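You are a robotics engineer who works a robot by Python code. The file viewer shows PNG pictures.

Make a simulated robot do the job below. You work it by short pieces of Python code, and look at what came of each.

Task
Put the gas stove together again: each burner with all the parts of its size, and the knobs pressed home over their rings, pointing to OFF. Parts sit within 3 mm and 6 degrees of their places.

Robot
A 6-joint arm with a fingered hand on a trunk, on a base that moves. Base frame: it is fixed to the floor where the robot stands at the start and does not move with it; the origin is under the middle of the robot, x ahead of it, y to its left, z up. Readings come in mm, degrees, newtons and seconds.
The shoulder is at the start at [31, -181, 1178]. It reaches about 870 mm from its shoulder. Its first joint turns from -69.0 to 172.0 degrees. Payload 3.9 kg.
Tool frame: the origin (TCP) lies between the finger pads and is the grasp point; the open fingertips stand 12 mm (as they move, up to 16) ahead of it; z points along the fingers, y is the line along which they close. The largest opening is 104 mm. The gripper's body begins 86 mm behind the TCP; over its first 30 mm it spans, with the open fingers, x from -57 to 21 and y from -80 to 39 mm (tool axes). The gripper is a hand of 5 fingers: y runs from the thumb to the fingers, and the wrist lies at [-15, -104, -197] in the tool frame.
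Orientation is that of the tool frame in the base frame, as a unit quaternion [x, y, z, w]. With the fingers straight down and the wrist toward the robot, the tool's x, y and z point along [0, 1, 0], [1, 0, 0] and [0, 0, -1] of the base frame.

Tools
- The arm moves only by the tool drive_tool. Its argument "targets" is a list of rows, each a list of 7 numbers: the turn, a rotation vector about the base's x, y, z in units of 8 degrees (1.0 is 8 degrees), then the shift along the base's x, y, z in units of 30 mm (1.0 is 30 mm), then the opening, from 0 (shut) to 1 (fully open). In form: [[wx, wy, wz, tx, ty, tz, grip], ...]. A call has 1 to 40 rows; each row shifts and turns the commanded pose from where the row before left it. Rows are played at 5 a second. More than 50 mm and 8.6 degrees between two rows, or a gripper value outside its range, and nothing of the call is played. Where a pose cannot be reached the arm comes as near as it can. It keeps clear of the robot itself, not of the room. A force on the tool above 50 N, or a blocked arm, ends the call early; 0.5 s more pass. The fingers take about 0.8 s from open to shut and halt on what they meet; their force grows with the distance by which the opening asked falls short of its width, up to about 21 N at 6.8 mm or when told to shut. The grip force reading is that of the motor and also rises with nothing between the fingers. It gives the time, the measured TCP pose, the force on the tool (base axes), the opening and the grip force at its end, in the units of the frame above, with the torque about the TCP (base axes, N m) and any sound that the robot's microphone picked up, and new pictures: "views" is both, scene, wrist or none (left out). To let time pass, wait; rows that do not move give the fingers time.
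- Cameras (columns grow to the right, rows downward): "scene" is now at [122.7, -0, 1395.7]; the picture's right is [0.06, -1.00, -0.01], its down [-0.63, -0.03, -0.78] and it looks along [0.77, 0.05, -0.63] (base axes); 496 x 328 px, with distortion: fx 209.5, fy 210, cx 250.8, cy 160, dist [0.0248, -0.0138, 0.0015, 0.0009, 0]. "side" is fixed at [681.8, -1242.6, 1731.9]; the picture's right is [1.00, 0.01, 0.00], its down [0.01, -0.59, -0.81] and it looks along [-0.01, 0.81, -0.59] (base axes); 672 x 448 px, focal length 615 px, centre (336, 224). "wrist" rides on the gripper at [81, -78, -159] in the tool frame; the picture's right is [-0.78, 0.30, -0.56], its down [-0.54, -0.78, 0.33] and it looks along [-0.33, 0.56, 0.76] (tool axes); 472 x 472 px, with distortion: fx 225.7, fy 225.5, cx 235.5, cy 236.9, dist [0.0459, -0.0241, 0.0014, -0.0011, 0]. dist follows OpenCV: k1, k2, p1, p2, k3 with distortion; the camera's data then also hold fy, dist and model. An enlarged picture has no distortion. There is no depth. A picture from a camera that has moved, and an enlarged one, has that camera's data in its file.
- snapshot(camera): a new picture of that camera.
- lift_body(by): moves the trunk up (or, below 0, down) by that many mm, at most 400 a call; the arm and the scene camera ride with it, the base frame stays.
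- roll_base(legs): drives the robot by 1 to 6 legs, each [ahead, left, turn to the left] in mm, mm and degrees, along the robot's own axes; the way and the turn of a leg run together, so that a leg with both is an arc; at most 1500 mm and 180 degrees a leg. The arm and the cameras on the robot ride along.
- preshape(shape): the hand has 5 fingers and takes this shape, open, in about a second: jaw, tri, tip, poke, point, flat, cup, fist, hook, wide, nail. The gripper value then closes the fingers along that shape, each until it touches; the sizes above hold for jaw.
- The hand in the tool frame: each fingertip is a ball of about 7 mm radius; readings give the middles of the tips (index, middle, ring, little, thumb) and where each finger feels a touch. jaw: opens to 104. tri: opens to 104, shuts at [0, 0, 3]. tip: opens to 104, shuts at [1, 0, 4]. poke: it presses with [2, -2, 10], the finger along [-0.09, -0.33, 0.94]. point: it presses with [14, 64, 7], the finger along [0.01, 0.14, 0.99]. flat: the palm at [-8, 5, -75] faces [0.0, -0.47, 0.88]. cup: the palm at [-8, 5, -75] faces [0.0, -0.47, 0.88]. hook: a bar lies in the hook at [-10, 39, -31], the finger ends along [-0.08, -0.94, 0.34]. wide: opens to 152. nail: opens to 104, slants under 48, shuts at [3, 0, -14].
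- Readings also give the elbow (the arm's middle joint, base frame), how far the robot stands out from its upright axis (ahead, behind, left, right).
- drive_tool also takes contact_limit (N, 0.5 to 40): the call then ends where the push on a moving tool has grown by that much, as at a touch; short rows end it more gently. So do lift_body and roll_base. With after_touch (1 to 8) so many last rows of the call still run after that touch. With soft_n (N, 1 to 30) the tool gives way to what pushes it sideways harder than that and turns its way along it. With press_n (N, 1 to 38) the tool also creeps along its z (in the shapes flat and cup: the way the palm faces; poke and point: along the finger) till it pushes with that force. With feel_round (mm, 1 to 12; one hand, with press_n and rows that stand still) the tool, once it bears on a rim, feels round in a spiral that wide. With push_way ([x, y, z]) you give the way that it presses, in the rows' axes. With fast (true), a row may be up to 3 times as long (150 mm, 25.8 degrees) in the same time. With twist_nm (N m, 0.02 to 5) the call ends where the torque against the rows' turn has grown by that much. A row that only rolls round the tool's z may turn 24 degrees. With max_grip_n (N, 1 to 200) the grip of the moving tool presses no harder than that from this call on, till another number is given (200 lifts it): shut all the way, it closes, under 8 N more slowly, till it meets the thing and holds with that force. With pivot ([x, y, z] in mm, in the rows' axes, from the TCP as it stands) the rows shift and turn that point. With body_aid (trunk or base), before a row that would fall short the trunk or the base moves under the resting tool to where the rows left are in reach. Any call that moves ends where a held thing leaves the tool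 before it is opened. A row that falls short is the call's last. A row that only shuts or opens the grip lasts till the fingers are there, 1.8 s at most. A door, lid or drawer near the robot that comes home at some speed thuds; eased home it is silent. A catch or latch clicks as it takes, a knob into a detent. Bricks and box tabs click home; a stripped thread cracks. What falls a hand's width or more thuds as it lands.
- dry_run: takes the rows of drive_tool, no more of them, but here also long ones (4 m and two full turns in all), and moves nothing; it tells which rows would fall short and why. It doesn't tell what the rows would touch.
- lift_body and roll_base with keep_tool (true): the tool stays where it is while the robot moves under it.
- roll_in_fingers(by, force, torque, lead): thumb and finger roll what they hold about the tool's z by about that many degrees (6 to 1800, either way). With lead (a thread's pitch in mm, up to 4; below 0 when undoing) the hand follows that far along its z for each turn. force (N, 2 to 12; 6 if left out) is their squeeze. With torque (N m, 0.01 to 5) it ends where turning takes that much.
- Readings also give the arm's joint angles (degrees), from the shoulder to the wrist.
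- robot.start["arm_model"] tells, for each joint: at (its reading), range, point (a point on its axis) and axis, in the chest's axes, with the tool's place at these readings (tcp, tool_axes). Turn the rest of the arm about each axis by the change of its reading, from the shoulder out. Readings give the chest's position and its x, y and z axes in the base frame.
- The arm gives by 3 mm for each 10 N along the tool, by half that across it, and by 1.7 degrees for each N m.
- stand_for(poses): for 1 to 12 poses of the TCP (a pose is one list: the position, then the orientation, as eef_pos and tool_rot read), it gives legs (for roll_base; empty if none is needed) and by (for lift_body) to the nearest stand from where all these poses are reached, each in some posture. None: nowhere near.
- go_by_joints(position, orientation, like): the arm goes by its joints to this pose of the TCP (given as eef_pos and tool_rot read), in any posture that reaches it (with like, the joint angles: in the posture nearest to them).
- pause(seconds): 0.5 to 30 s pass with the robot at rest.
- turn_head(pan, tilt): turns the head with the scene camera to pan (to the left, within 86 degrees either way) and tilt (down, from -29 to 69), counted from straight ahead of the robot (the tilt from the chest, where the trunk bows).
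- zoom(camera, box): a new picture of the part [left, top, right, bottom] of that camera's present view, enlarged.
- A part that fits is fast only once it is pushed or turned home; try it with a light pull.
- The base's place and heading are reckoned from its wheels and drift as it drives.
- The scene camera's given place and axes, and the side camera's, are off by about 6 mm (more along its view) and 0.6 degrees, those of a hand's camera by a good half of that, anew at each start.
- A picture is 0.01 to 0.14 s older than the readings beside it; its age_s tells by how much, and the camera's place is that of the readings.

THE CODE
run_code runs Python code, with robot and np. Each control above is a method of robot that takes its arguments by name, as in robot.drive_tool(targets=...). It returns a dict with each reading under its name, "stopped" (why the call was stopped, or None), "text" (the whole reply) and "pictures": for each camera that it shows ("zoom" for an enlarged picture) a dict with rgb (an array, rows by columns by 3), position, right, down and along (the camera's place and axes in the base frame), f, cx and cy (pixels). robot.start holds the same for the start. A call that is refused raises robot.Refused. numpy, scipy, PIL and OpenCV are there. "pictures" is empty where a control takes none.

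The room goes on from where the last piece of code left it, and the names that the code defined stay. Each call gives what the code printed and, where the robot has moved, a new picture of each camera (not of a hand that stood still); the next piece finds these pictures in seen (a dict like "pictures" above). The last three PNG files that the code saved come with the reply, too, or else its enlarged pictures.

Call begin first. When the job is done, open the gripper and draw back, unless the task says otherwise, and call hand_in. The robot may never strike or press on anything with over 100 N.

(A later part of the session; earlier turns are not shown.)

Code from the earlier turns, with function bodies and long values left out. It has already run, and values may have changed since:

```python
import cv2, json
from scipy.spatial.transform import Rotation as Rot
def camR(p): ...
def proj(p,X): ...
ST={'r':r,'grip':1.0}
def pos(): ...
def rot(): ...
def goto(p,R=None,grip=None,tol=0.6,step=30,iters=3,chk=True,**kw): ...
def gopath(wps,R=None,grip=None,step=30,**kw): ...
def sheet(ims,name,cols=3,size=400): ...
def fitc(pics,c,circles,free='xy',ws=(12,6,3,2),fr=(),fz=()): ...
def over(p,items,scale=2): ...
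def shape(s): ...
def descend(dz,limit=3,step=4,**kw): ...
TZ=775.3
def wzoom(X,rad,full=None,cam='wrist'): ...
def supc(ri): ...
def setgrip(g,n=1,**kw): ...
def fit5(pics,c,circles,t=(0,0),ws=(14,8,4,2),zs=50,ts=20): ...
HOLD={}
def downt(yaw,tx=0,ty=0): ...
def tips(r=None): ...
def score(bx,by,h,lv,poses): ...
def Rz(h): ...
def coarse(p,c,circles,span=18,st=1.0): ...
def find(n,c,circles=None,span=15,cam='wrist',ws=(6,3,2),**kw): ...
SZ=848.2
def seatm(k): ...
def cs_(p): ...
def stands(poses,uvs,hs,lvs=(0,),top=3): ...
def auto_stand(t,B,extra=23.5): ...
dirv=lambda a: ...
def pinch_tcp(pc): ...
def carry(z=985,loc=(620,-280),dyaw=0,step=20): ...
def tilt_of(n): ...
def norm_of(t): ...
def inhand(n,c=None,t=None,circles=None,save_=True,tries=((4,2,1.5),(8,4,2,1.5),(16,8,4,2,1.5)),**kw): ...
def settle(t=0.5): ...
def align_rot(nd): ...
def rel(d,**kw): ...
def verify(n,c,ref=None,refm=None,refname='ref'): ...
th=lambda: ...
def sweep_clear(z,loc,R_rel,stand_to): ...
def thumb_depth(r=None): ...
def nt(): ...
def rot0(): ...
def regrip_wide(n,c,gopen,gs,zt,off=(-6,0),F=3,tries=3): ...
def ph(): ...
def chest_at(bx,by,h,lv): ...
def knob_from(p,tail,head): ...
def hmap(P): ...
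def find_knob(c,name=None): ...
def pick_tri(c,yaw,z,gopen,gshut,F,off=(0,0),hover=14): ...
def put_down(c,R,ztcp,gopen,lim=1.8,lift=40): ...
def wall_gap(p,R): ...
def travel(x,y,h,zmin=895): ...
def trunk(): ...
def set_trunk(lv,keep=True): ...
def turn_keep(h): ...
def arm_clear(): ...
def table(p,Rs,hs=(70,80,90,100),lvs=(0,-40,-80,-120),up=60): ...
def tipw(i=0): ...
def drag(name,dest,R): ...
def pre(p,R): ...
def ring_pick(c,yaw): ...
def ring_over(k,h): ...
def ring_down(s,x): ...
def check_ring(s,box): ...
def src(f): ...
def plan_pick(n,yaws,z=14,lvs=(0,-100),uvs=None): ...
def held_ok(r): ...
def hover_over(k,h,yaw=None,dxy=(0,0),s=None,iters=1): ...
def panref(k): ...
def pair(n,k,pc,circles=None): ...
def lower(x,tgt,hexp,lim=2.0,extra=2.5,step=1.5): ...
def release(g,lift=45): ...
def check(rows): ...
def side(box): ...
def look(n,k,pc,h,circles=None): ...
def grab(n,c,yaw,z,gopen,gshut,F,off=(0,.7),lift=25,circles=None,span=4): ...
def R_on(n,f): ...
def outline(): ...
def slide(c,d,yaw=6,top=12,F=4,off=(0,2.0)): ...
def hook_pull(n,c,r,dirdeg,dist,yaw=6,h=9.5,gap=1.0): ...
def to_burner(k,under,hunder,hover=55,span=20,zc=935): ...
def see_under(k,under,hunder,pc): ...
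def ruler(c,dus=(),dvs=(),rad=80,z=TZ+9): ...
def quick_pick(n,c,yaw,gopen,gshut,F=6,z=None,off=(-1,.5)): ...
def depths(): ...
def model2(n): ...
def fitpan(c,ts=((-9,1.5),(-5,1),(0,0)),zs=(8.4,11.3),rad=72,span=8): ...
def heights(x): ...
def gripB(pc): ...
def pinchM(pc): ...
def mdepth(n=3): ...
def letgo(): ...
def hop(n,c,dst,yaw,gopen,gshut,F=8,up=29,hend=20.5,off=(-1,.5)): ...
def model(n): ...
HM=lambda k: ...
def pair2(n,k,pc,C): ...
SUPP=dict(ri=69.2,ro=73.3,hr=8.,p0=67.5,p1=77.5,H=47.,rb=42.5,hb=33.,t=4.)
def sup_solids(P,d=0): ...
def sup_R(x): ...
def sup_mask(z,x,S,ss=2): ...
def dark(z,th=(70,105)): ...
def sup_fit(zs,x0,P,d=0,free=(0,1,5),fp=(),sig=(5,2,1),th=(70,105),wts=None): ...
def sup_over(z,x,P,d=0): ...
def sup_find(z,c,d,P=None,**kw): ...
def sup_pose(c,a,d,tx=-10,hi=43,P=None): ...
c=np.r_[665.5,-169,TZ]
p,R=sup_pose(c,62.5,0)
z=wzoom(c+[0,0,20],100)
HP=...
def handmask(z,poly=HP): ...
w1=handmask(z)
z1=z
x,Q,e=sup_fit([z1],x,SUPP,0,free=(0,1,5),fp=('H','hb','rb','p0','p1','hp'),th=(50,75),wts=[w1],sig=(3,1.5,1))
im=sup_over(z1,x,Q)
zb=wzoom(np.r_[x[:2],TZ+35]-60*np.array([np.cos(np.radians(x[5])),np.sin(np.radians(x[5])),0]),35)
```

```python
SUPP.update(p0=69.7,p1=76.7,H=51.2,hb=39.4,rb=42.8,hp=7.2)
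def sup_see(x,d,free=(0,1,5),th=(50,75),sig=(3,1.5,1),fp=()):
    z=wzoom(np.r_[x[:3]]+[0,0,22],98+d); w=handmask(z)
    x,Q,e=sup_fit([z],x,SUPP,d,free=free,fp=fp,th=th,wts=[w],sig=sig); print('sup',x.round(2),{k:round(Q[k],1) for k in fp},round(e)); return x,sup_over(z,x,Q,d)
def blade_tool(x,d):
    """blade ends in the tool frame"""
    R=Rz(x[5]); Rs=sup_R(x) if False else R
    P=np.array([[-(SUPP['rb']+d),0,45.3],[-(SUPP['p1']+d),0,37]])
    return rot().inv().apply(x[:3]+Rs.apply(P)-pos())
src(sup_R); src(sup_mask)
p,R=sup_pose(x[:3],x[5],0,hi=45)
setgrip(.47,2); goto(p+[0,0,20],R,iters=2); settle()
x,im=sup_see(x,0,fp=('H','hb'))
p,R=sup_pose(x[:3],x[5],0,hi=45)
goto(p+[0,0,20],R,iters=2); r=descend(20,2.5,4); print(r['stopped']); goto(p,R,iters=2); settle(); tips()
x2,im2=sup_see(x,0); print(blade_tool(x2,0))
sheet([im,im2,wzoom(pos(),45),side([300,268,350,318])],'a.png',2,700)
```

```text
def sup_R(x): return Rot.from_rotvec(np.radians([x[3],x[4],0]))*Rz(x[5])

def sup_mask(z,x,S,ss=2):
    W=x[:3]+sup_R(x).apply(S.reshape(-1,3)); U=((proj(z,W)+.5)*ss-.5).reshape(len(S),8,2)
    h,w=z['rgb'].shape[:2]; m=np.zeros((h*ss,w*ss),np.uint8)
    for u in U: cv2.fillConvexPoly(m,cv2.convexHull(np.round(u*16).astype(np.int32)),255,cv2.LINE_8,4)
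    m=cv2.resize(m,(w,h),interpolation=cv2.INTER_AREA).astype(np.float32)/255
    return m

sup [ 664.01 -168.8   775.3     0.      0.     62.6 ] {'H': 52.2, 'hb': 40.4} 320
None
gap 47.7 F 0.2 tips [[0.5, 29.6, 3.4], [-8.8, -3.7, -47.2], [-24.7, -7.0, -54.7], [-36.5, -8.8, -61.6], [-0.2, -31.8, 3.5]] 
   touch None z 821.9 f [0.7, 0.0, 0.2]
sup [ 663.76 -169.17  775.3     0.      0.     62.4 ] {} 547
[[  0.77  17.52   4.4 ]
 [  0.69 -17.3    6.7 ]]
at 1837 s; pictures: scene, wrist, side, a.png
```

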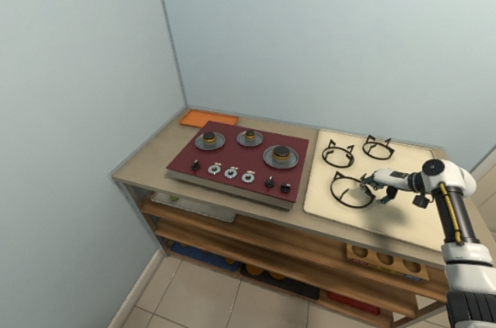

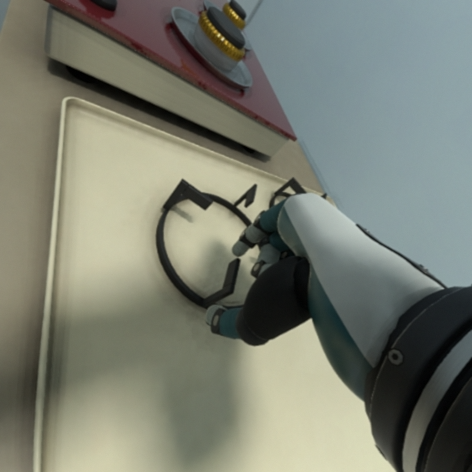

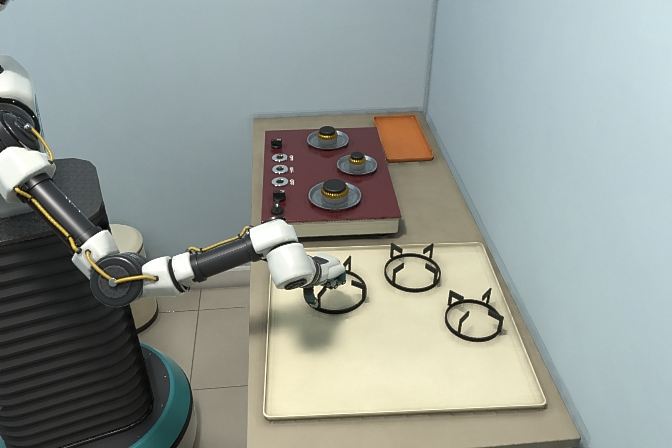

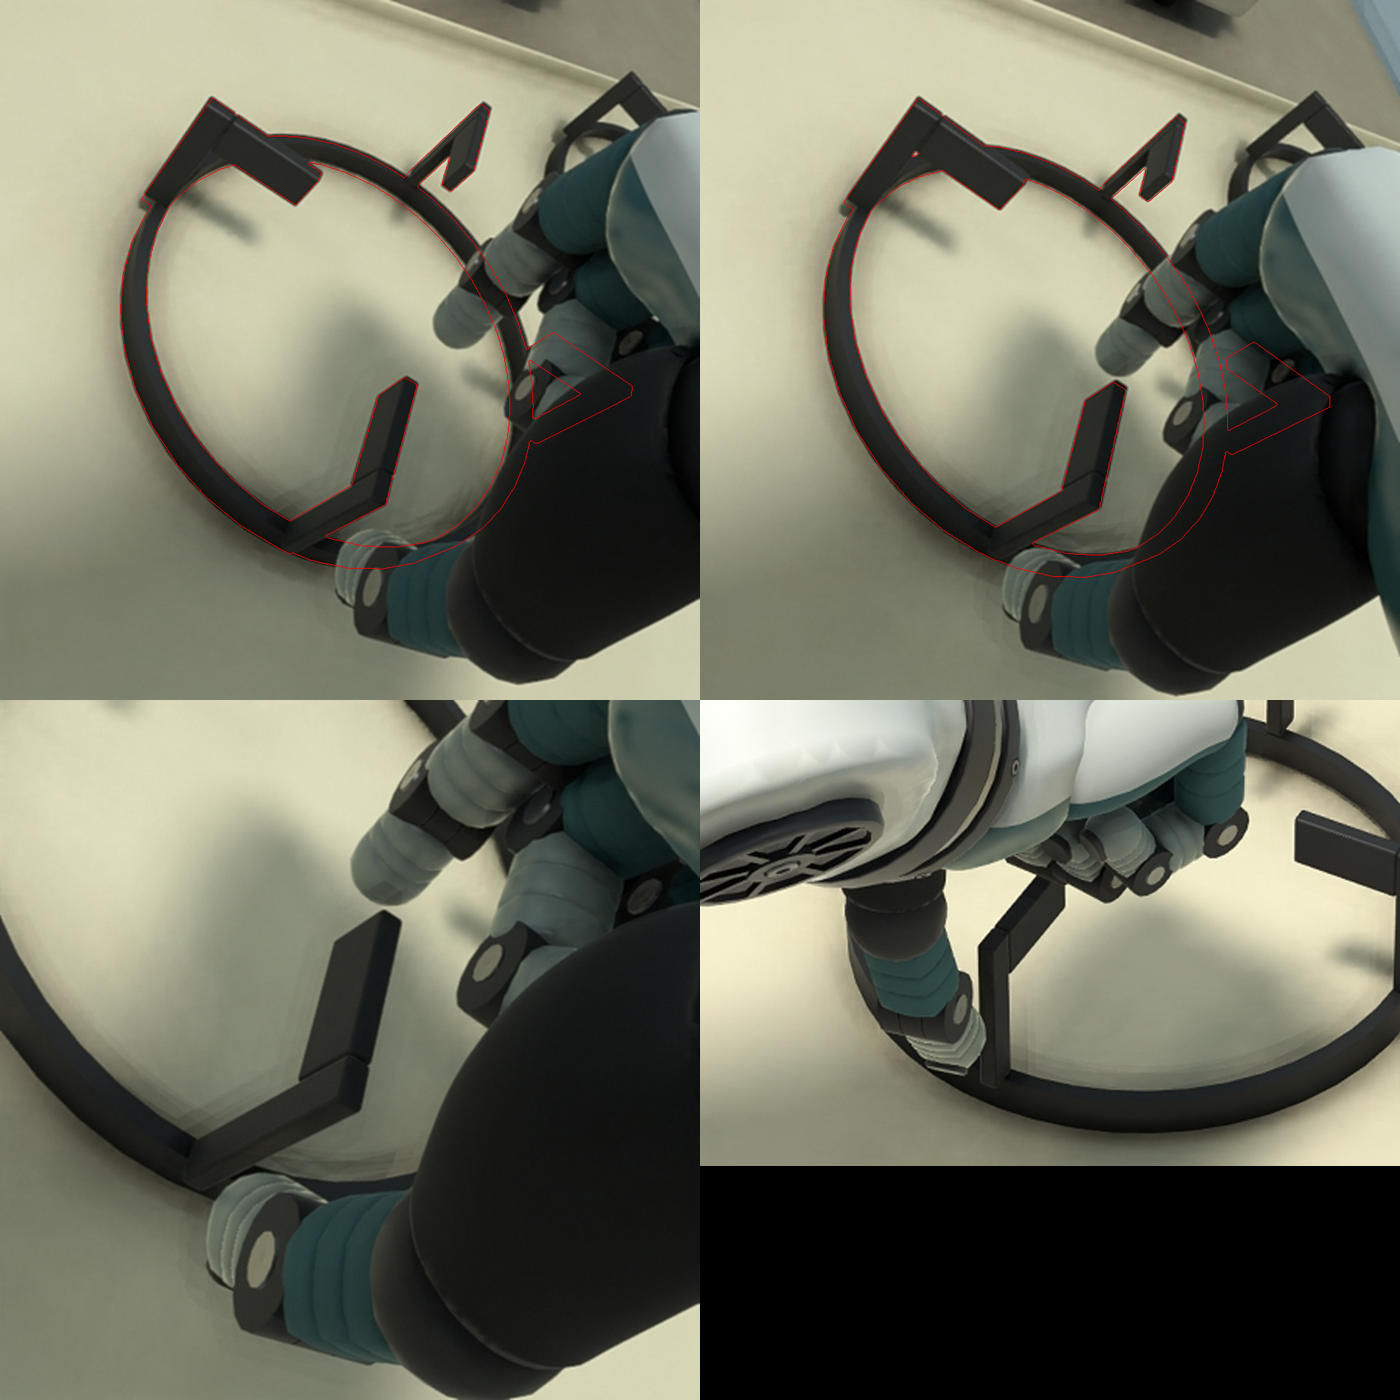

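```python
def nrm():
    r=ST['r']; t=r.get('touch') or [None]*5
    return [None if t[j] is None else (np.array(t[j])-np.array(r['fingertips'][j])).round(1).tolist() for j in (0,4)]
setgrip(.38,2,max_grip_n=4); setgrip(.2,3,max_grip_n=4); r=settle(.5); tips(); print(nrm(),r['mean force'])
for i in range(2):
    settle(.5); tips(); print(nrm())
sheet([wzoom(pos(),45),side([300,268,350,318])],'a.png',2,700)
```

```text
gap 32.2 F 4.2 tips [[-0.4, 22.2, 3.8], [-7.9, -2.7, -54.9], [-25.4, -7.1, -61.8], [-35.9, -6.5, -66.1], [0.4, -24.0, 3.2]] 
   touch [[0.5, 16.4, 2.9], None, None, None, [0.8, -19.3, 3.8]] z 821.7 f [0.5, 0.0, 0.5]
[[0.9, -5.8, -0.9], [0.4, 4.7, 0.6]] [-0.31, 0.74, 0.05]
gap 32.2 F 3.6 tips [[-0.4, 22.2, 3.8], [-7.9, -2.7, -54.9], [-25.4, -7.1, -61.8], [-35.9, -6.5, -66.1], [0.4, -24.0, 3.2]] 
   touch [[0.1, 17.8, 2.8], None, None, None, [-0.7, -19.3, 3.5]] z 821.7 f [-0.2, 0.9, 0.3]
[[0.5, -4.4, -1.0], [-1.1, 4.7, 0.3]]
gap 32.2 F 4.7 tips [[-0.4, 22.2, 3.8], [-7.9, -2.7, -54.9], [-25.4, -7.1, -61.8], [-35.9, -6.5, -66.1], [0.4, -24.0, 3.2]] 
   touch [[0.1, 17.0, 3.0], None, None, None, [-0.4, -19.6, 4.6]] z 821.7 f [-0.7, 1.6, 1.4]
[[0.5, -5.2, -0.8], [-0.8, 4.4, 1.4]]
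at 1841 s; pictures: scene, wrist, side, a.png
```

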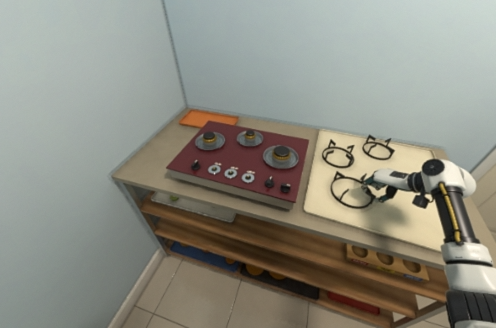

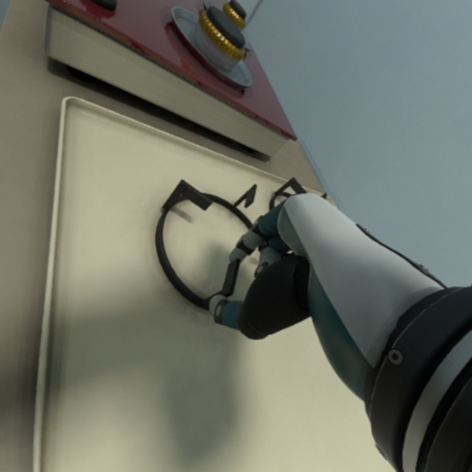

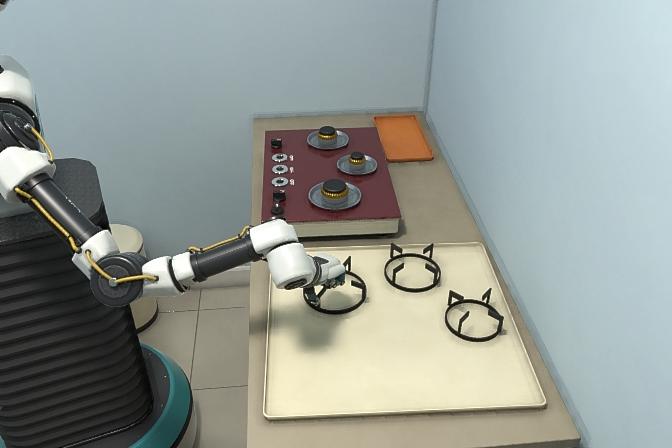

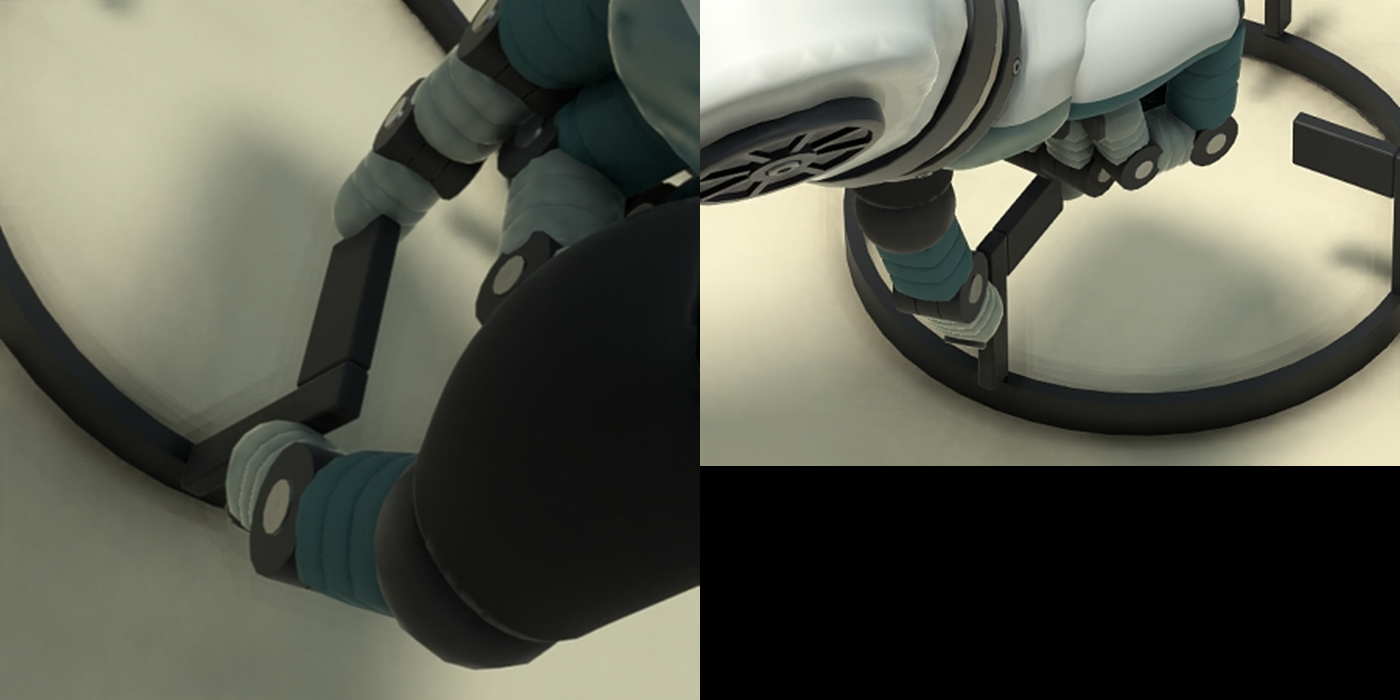

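```python
setgrip(.2,3,max_grip_n=14); r0=settle(1); tips(); print(nrm(),r0['mean force'])
xs=x2.copy(); p0=pos()
rel([0,0,14],step=4); r=settle(1); tips(); print(nrm(),r['mean force'],r.get('wrist_torque'))
xs[:3]+=pos()-p0
ims=[]
for i in range(3):
    xs,im=sup_see(xs,0,free=(0,1,2,3,4,5),sig=(5,2,1)); ims.append(im); r=settle(3); print(r['time'] if 'time' in r else '',nrm(),r['mean force'],r['finger_gap'])
sheet([ims[0],ims[-1],wzoom(pos(),45),side([298,255,374,322])],'a.png',2,700)
```

```text
gap 29.7 F 14.1 tips [[0.5, 22.8, 3.3], [-8.3, -2.3, -58.2], [-24.5, -3.7, -64.8], [-37.3, -6.9, -69.9], [1.1, -23.1, 3.7]] 
   touch [[0.8, 17.6, 2.9], None, None, None, [1.0, -18.4, 3.2]] z 821.5 f [-0.4, -0.9, 1.1]
[[0.3, -5.2, -0.4], [-0.1, 4.7, -0.5]] [0.11, -0.6, 0.59]
gap 29.5 F 13.8 tips [[0.5, 22.8, 3.3], [-8.3, -2.3, -58.2], [-24.5, -3.7, -64.8], [-37.3, -6.9, -69.9], [1.1, -23.1, 3.7]] 
   touch [[0.5, 18.1, 4.0], None, None, None, [1.5, -18.0, 4.2]] z 834.0 f [-0.3, 0.0, -3.0]
[[0.0, -4.7, 0.7], [0.4, 5.1, 0.5]] [-0.09, -0.14, -1.81] None
sup [ 662.51 -169.34  787.97   -0.88    0.73   62.73] {} 732
 [[0.5, -4.3, 1.2], [0.0, 5.1, 0.8]] [0.2, -0.06, -1.95] 29.1
sup [ 662.2  -169.77  788.33   -1.22    0.56   62.89] {} 672
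 [[0.6, -5.2, 1.0], [0.1, 4.3, 1.0]] [0.03, 0.06, -2.19] 28.5
sup [ 662.74 -169.71  788.24   -0.41    1.11   61.35] {} 696
 [[0.7, -4.4, 0.8], [-0.7, 5.4, 0.6]] [0.09, -0.09, -2.16] 28.5
at 1854 s; pictures: scene, wrist, side, a.png
```

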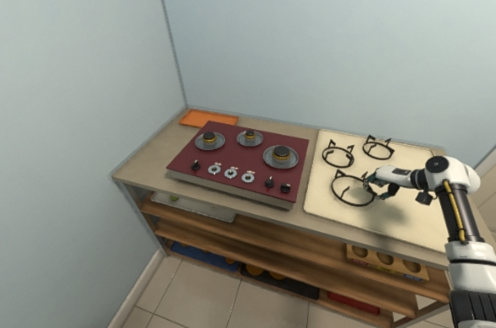

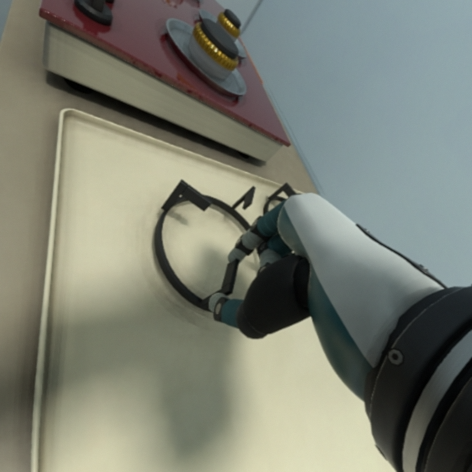

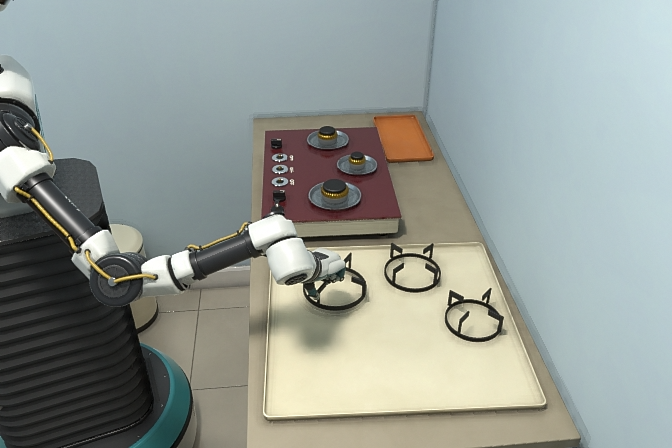

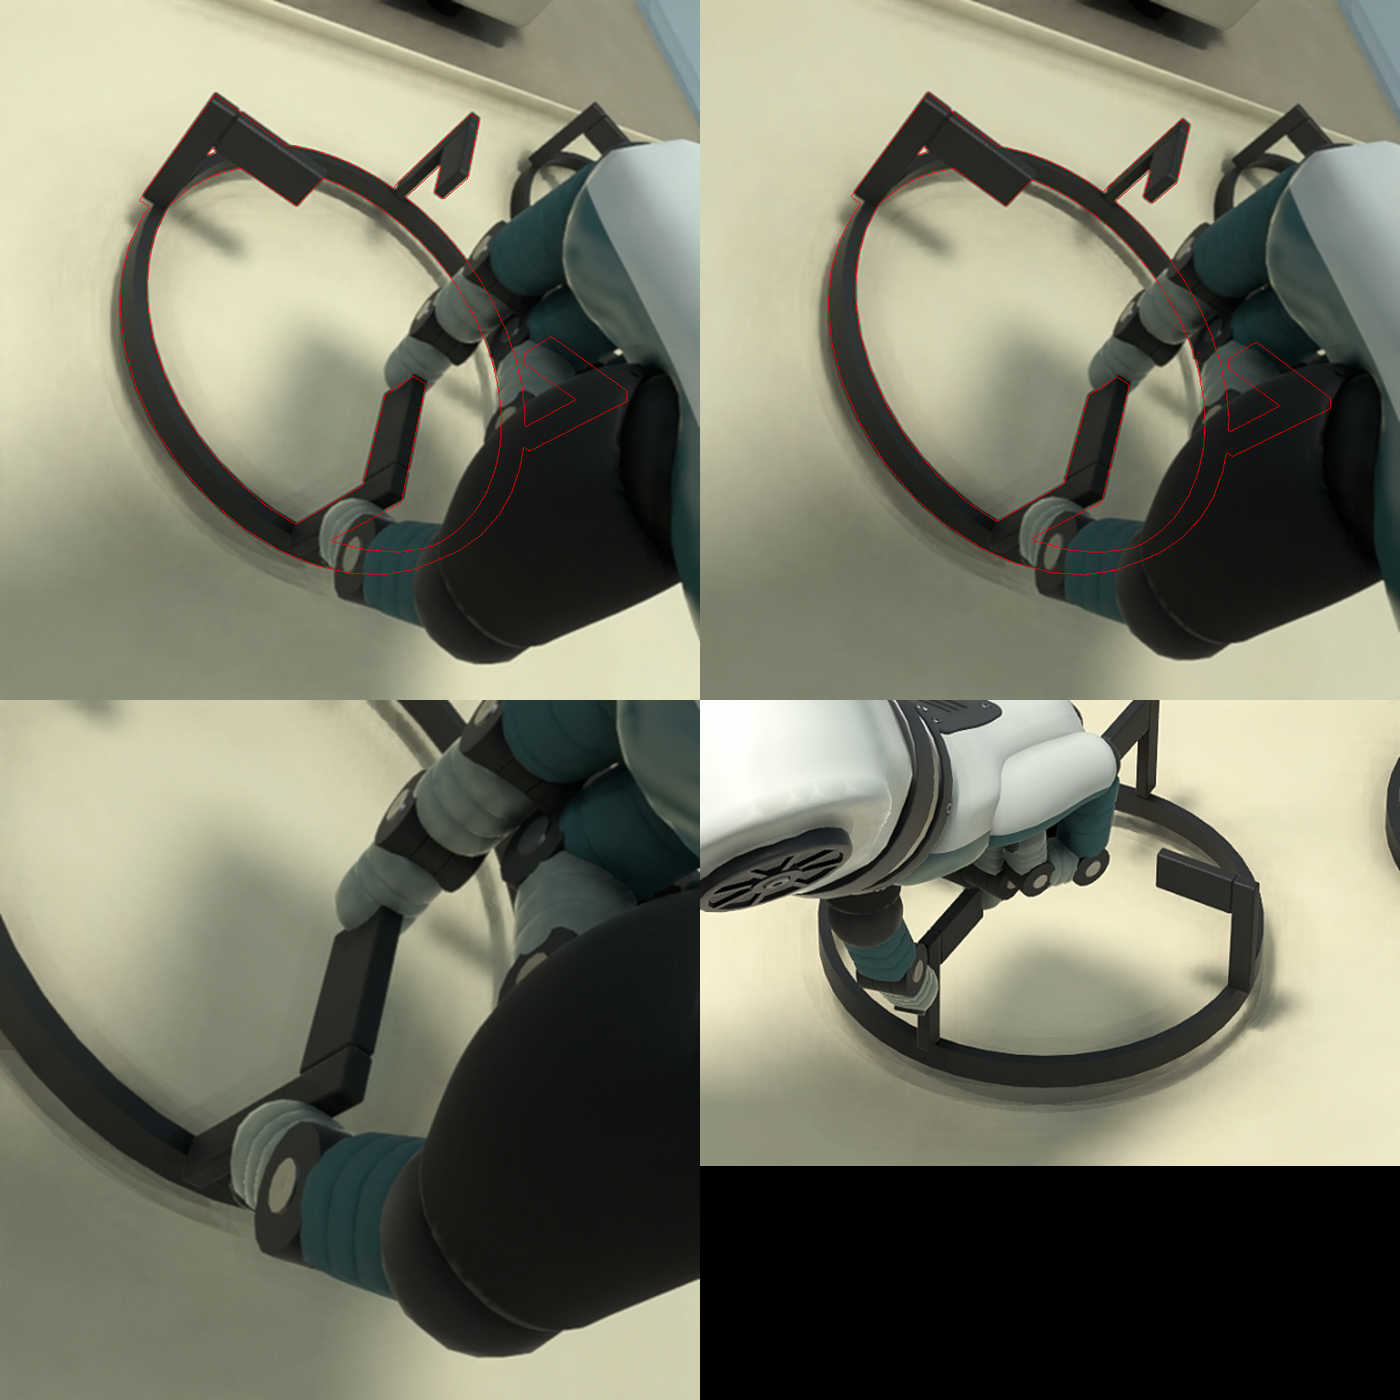

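```python
def blade_tool(x,d):
    P=np.array([[-(SUPP['rb']+d),0,SUPP['H']],[-(SUPP['p1']+d),0,SUPP['H']]])
    return rot().inv().apply(x[:3]+sup_R(x).apply(P)-pos()).round(1)
print('before',rot().inv().apply(x2[:3]+sup_R(x2).apply([[-42.8,0,51.2],[-76.7,0,51.2]])-p0).round(1))
print(blade_tool(xs,0))
for i in range(3):
    r=settle(4); xs,im=sup_see(xs,0,free=(0,1,2,3,4,5),sig=(2,1)); print(blade_tool(xs,0).tolist(),nrm(),r['mean force'],r['finger_gap']); 
tips()
sheet([wzoom(pos()+rot().apply([0,20,0]),20),wzoom(pos()+rot().apply([0,-20,0]),20),side([315,275,345,305])],'a.png',3,600)
```

```text
before [[  0.5  18.4  -1.7]
 [  0.4 -14.9  -7.8]]
[[  1.6  18.5  -2.9]
 [  2.1 -14.7  -9.5]]
sup [ 662.68 -169.71  788.04   -0.69    0.78   61.97] {} 756
[[1.6, 18.5, -2.8], [1.7, -14.7, -9.4]] [[-0.2, -5.0, 0.7], [-0.5, 5.0, 0.0]] [0.05, -0.03, -2.19] 28.5
sup [ 662.7  -169.8   788.21   -0.79    0.65   61.96] {} 803
[[1.7, 18.5, -3.0], [1.8, -14.7, -9.6]] [[0.0, -5.3, 0.3], [-0.5, 5.5, 0.3]] [0.05, 0.03, -2.12] 28.5
sup [ 662.3  -169.87  788.52   -0.9     0.48   62.46] {} 673
[[1.8, 18.4, -3.3], [1.6, -14.9, -10.0]] [[0.6, -4.9, 0.4], [-0.7, 4.9, 0.1]] [-0.11, 0.08, -2.07] 28.4
gap 28.4 F 14.0 tips [[0.5, 22.8, 3.3], [-8.7, -1.7, -59.3], [-24.5, -3.7, -64.8], [-37.3, -6.9, -69.9], [1.4, -23.1, 3.3]] 
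   touch [[1.1, 17.9, 3.7], None, None, None, [0.7, -18.2, 3.4]] z 833.9 f [0.0, -1.1, -2.0]
at 1866 s; pictures: scene, wrist, side, a.png
```

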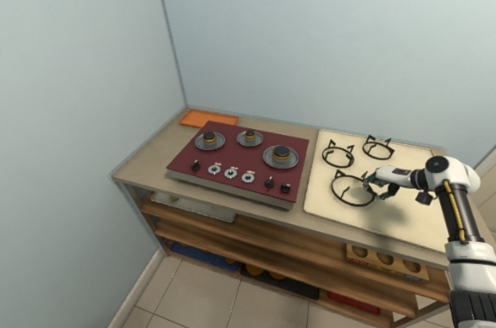

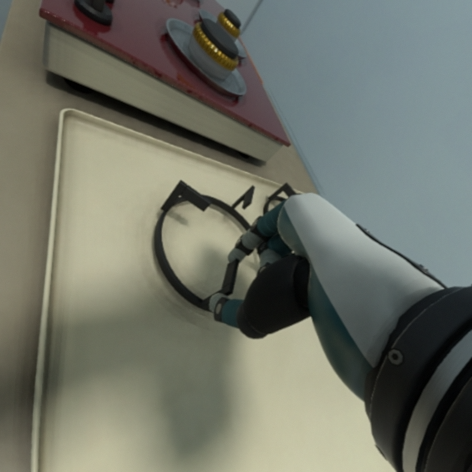

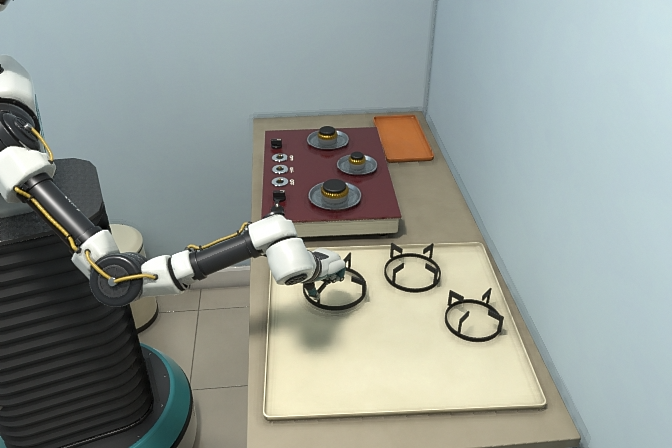

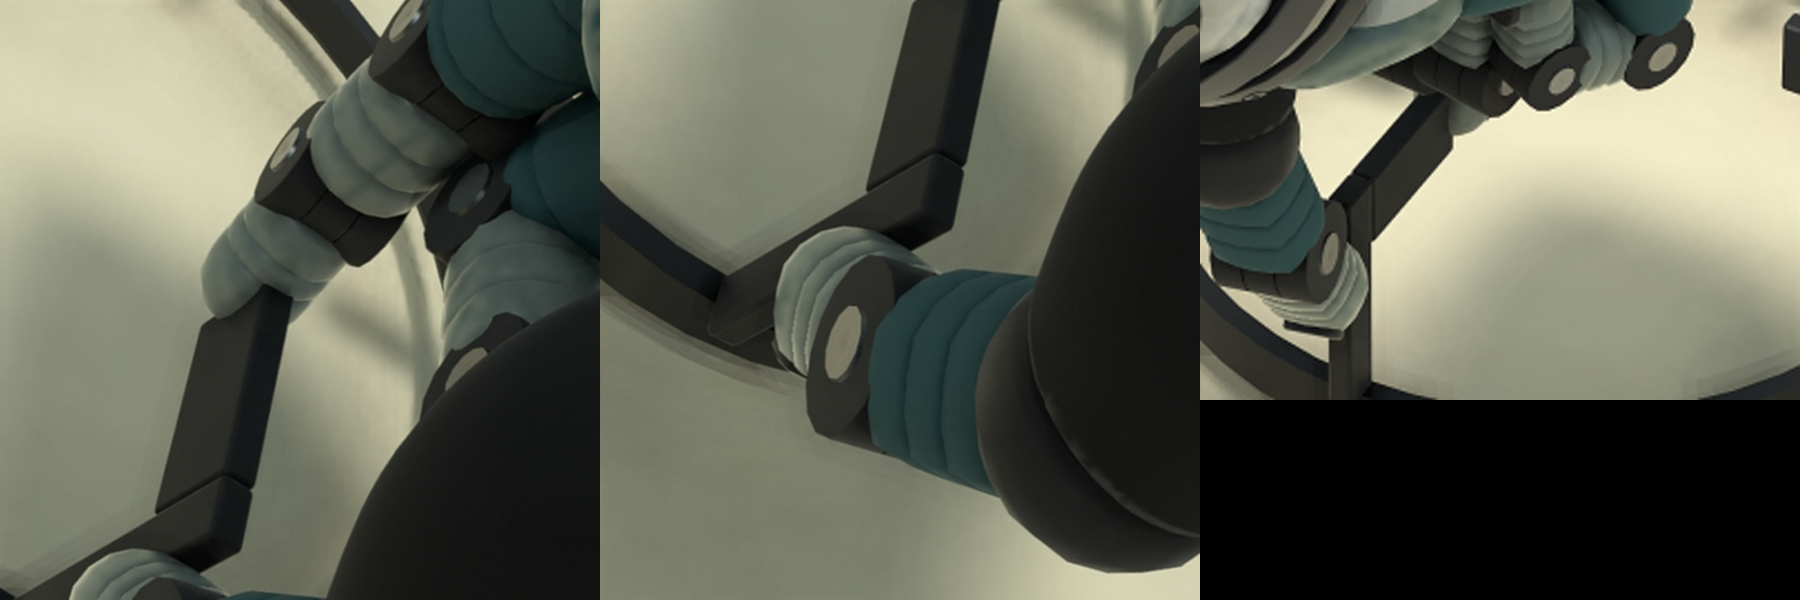

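```python
def sup_hold(x):
    HOLD['off']=rot().inv().apply(x[:3]-pos()); HOLD['n']=rot().inv().apply(sup_R(x).apply([0,0,1])); HOLD['R']=rot().inv()*sup_R(x)
def sup_guess():
    R=rot()*HOLD['R']; n=R.apply([0,0,1]); ax=np.cross([0,0,1],n); rv=ax/max(np.linalg.norm(ax),1e-9)*np.arcsin(np.linalg.norm(ax))
    e=(Rot.from_rotvec(-rv)*R).apply([1,0,0])
    return np.r_[pos()+rot().apply(HOLD['off']),np.degrees(rv[:2]),np.degrees(np.arctan2(e[1],e[0]))]
def sup_tcp(c,a,tilt=0):
    """TCP pose that has the held support's foot centre at c, heading a; tilt>0 lowers the far side"""
    Rs=Rz(a)*Rot.from_euler('y',tilt,degrees=True); R=Rs*HOLD['R'].inv(); return np.array(c,float)-R.apply(HOLD['off']),R
sup_hold(xs); print(sup_guess())
for a in (5,27,50,72,95):
    print(a,[pre(*sup_tcp([658,114,SZ+h],a)) for h in (0,70)])
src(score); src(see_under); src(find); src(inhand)
```

```text
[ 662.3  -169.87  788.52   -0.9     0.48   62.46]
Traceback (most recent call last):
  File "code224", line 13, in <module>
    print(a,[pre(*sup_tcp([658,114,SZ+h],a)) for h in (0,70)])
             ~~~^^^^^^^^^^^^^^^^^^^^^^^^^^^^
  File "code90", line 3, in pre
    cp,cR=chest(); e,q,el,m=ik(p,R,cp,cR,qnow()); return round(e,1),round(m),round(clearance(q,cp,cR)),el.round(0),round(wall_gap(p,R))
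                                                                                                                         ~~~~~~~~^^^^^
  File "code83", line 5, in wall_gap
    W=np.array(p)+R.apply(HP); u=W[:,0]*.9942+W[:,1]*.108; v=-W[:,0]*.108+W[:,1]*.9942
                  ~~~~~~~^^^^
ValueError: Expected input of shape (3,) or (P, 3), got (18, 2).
at 1866 s; pictures: none, as the robot has not moved
```

```python
import re
HANDPOLY=HP.copy()
HP=np.array([[24,74,0],[-58,74,-20],[24,50,-90],[-58,50,-90],[0,-68,0],[110,-78,-159],[81,-110,-170],[81,-50,-140],[-15,-104,-197],[-75,-104,-220],[45,-104,-220],[-15,-50,-220]],float)
for a in (5,27,50,72,95):
    print(a,[pre(*sup_tcp([658,114,SZ+h],a)) for h in (0,70)])
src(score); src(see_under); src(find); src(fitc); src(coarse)
```

```text
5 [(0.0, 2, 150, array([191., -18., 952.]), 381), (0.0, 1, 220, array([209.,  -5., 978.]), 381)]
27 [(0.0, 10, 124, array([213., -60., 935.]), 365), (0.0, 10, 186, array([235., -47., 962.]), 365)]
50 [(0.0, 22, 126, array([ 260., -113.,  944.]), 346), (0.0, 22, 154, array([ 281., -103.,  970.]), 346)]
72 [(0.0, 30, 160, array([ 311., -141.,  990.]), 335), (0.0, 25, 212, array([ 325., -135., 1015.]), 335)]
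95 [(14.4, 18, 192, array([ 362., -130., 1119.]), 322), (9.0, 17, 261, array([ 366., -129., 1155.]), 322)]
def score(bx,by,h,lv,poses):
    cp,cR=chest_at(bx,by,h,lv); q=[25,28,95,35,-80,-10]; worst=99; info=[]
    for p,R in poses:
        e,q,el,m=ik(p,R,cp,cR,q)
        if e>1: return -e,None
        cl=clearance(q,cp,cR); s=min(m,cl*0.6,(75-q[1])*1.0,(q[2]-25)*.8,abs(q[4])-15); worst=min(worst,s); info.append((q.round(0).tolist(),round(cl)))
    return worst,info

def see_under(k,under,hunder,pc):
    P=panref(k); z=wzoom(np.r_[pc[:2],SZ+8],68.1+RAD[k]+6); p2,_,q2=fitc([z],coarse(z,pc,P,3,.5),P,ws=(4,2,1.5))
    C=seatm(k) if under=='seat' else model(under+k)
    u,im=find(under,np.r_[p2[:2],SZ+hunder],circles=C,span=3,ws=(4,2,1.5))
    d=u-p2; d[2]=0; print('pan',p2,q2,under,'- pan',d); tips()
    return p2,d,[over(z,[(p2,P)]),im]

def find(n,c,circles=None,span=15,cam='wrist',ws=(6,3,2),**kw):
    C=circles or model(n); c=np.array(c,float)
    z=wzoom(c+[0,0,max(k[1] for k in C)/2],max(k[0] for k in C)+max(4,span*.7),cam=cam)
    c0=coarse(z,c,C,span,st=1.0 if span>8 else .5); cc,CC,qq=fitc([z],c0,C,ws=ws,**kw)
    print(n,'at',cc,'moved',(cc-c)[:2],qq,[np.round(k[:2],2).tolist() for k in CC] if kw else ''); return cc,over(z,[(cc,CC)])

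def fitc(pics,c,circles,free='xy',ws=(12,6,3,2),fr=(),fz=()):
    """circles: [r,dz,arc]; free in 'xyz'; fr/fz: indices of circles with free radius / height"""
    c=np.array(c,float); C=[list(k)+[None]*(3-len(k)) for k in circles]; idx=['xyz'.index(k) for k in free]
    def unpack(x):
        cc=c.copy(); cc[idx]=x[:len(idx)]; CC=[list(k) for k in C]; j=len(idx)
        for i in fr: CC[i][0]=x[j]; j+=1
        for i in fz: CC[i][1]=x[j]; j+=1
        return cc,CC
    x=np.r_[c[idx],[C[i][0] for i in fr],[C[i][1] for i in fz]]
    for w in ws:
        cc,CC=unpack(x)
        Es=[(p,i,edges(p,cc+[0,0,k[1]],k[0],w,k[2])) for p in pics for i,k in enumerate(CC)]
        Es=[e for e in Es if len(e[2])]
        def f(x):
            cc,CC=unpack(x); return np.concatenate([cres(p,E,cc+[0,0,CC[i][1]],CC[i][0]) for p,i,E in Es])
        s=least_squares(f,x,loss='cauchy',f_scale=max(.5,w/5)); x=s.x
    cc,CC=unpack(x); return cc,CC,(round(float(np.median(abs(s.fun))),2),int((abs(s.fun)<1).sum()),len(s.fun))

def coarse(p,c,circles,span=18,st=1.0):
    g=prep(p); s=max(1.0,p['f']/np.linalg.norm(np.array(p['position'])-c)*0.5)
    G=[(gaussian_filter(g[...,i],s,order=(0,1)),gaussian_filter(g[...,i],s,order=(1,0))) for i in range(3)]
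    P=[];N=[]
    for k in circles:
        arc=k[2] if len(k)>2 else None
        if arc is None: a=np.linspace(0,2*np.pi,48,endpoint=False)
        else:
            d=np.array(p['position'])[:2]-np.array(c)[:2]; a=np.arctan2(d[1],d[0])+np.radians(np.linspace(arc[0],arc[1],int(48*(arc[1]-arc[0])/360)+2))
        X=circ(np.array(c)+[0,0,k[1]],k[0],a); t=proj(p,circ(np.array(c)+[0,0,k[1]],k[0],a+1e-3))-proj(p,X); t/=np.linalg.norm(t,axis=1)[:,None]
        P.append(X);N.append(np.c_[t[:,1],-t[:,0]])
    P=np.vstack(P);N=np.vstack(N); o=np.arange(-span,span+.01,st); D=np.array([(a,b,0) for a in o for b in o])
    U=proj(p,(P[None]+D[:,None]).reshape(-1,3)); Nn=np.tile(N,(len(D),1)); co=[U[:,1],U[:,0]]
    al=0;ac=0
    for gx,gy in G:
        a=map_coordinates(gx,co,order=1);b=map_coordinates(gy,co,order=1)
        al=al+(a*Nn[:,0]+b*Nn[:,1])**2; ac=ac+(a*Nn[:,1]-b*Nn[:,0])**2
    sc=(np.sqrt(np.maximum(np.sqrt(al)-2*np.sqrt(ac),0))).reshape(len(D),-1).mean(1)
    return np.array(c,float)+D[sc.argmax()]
at 1866 s; pictures: none, as the robot has not moved
```

```python
g=sup_guess()
gopath([sup_tcp([g[0],g[1],TZ+60],g[5]),sup_tcp([g[0],g[1]+20,SZ+58],58),sup_tcp([658,114,SZ+58],50)],iters=1,step=20); r=settle(.5); print(nrm(),r['mean force'],r['finger_gap'])
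pc,im1=find('panL',np.r_[658,114,SZ],circles=panref('L'),span=12)
xs,im2=sup_see(sup_guess(),0,free=(0,1,2,3,4,5),sig=(3,1.5,1),th=(35,55)); print(blade_tool(xs,0))
sheet([im1,im2,side([300,150,372,213])],'a.png',3,660)
```

```text
[[0.7, -2.7, -1.3], [-0.8, 4.7, 0.3]] [-0.13, -0.08, -2.47] 28.5
panL at [658.75 111.89 848.2 ] moved [ 0.75 -2.11] (0.48, 63, 76) 
sup [659.23 111.53 904.27   0.3    0.25  47.85] {} 5073
[[  0.2  17.1  -2.9]
 [  1.1 -16.1  -9.6]]
at 1873 s; pictures: scene, wrist, side, a.png
```

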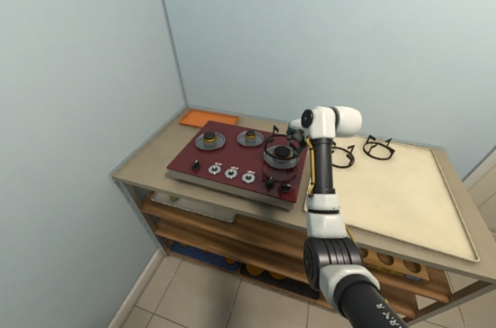

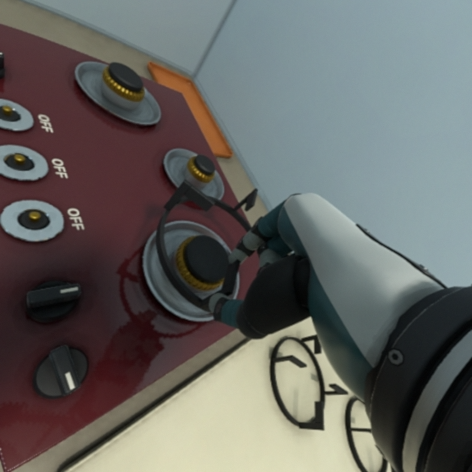

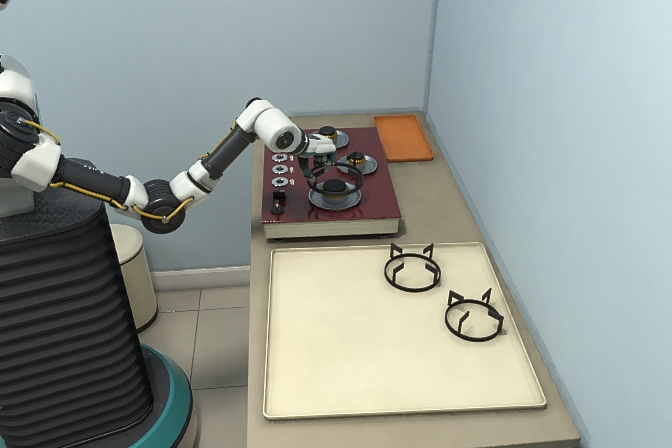

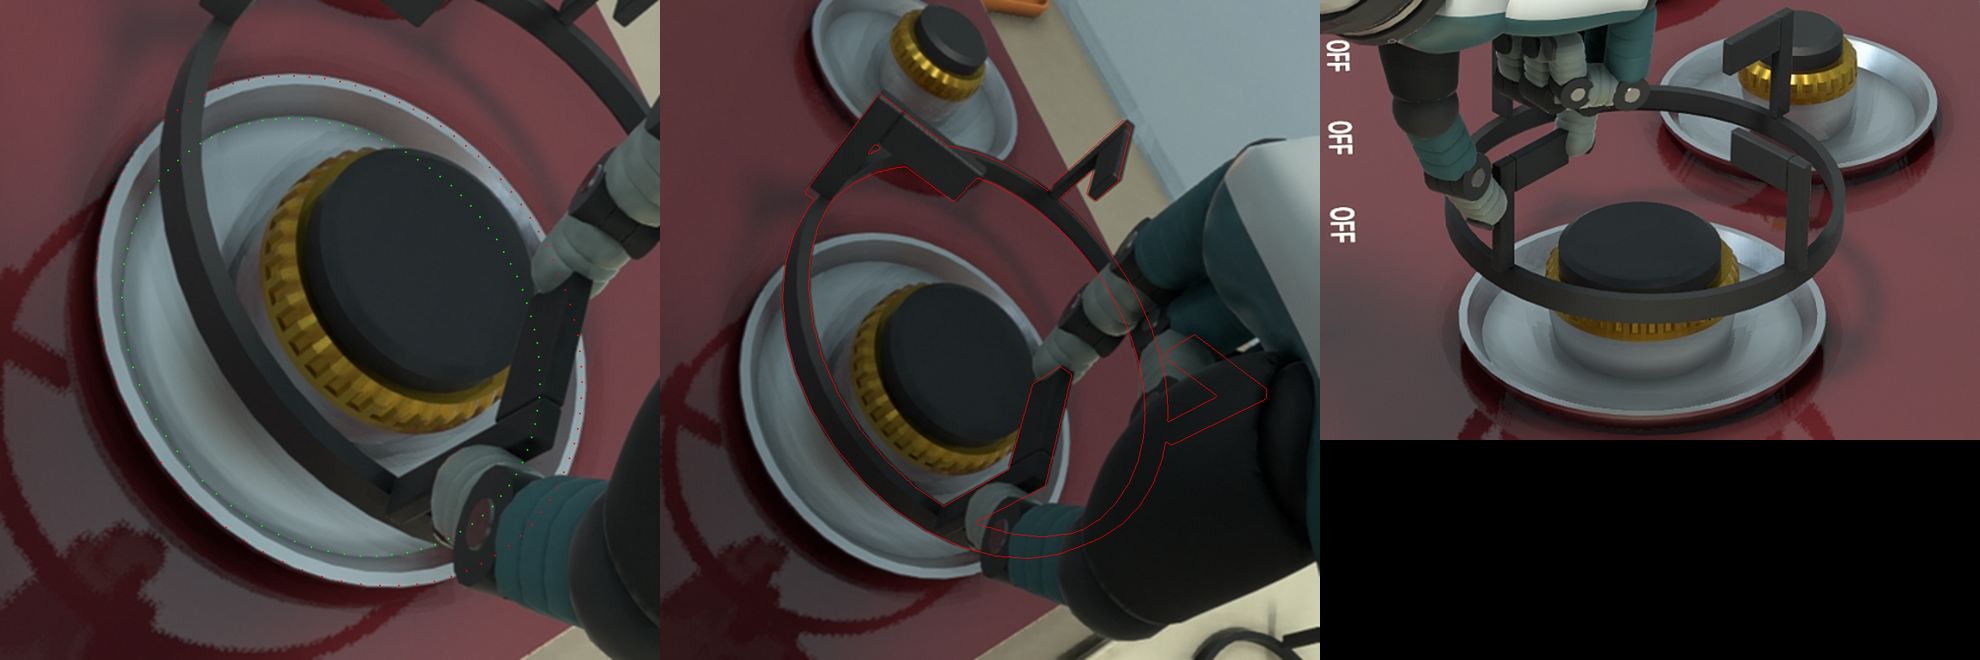

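```python
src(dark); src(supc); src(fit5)
g=sup_guess(); print(g)
p,R=sup_tcp([pc[0],pc[1],SZ+17],g[5]); goto(p+[0,0,15],R,iters=1); r=descend(15,2.5,3); print(r['stopped']); r=settle(.5); print(nrm(),r['mean force'],r['finger_gap']); g=sup_guess(); print(g)
zz=wzoom(np.r_[pc[:2],SZ+15],82)
im=over(zz,[(pc,panref('L')[:1])])
zs=side([302,165,368,213])
sheet([sup_over(zz,g,SUPP,0),im,zs],'a.png',2,900)
```

```text
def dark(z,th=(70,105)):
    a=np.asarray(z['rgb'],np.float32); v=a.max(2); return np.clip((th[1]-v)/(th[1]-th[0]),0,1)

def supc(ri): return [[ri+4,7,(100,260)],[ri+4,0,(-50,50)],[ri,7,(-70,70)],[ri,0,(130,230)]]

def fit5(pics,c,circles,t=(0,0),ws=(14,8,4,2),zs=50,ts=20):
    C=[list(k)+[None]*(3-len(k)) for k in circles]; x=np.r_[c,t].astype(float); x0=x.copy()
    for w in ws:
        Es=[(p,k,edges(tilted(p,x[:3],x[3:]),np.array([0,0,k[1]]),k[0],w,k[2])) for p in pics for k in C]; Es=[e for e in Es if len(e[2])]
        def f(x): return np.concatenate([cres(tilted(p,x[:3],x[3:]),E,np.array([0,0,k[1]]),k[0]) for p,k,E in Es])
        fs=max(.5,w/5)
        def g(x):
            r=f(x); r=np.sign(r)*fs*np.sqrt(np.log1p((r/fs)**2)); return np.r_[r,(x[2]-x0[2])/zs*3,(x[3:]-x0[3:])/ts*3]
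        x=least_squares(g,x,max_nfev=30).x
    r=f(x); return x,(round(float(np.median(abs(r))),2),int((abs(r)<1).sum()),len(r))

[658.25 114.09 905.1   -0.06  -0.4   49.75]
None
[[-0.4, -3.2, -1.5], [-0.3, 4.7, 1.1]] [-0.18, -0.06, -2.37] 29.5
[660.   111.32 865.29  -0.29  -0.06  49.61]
at 1876 s; pictures: scene, wrist, side, a.png
```

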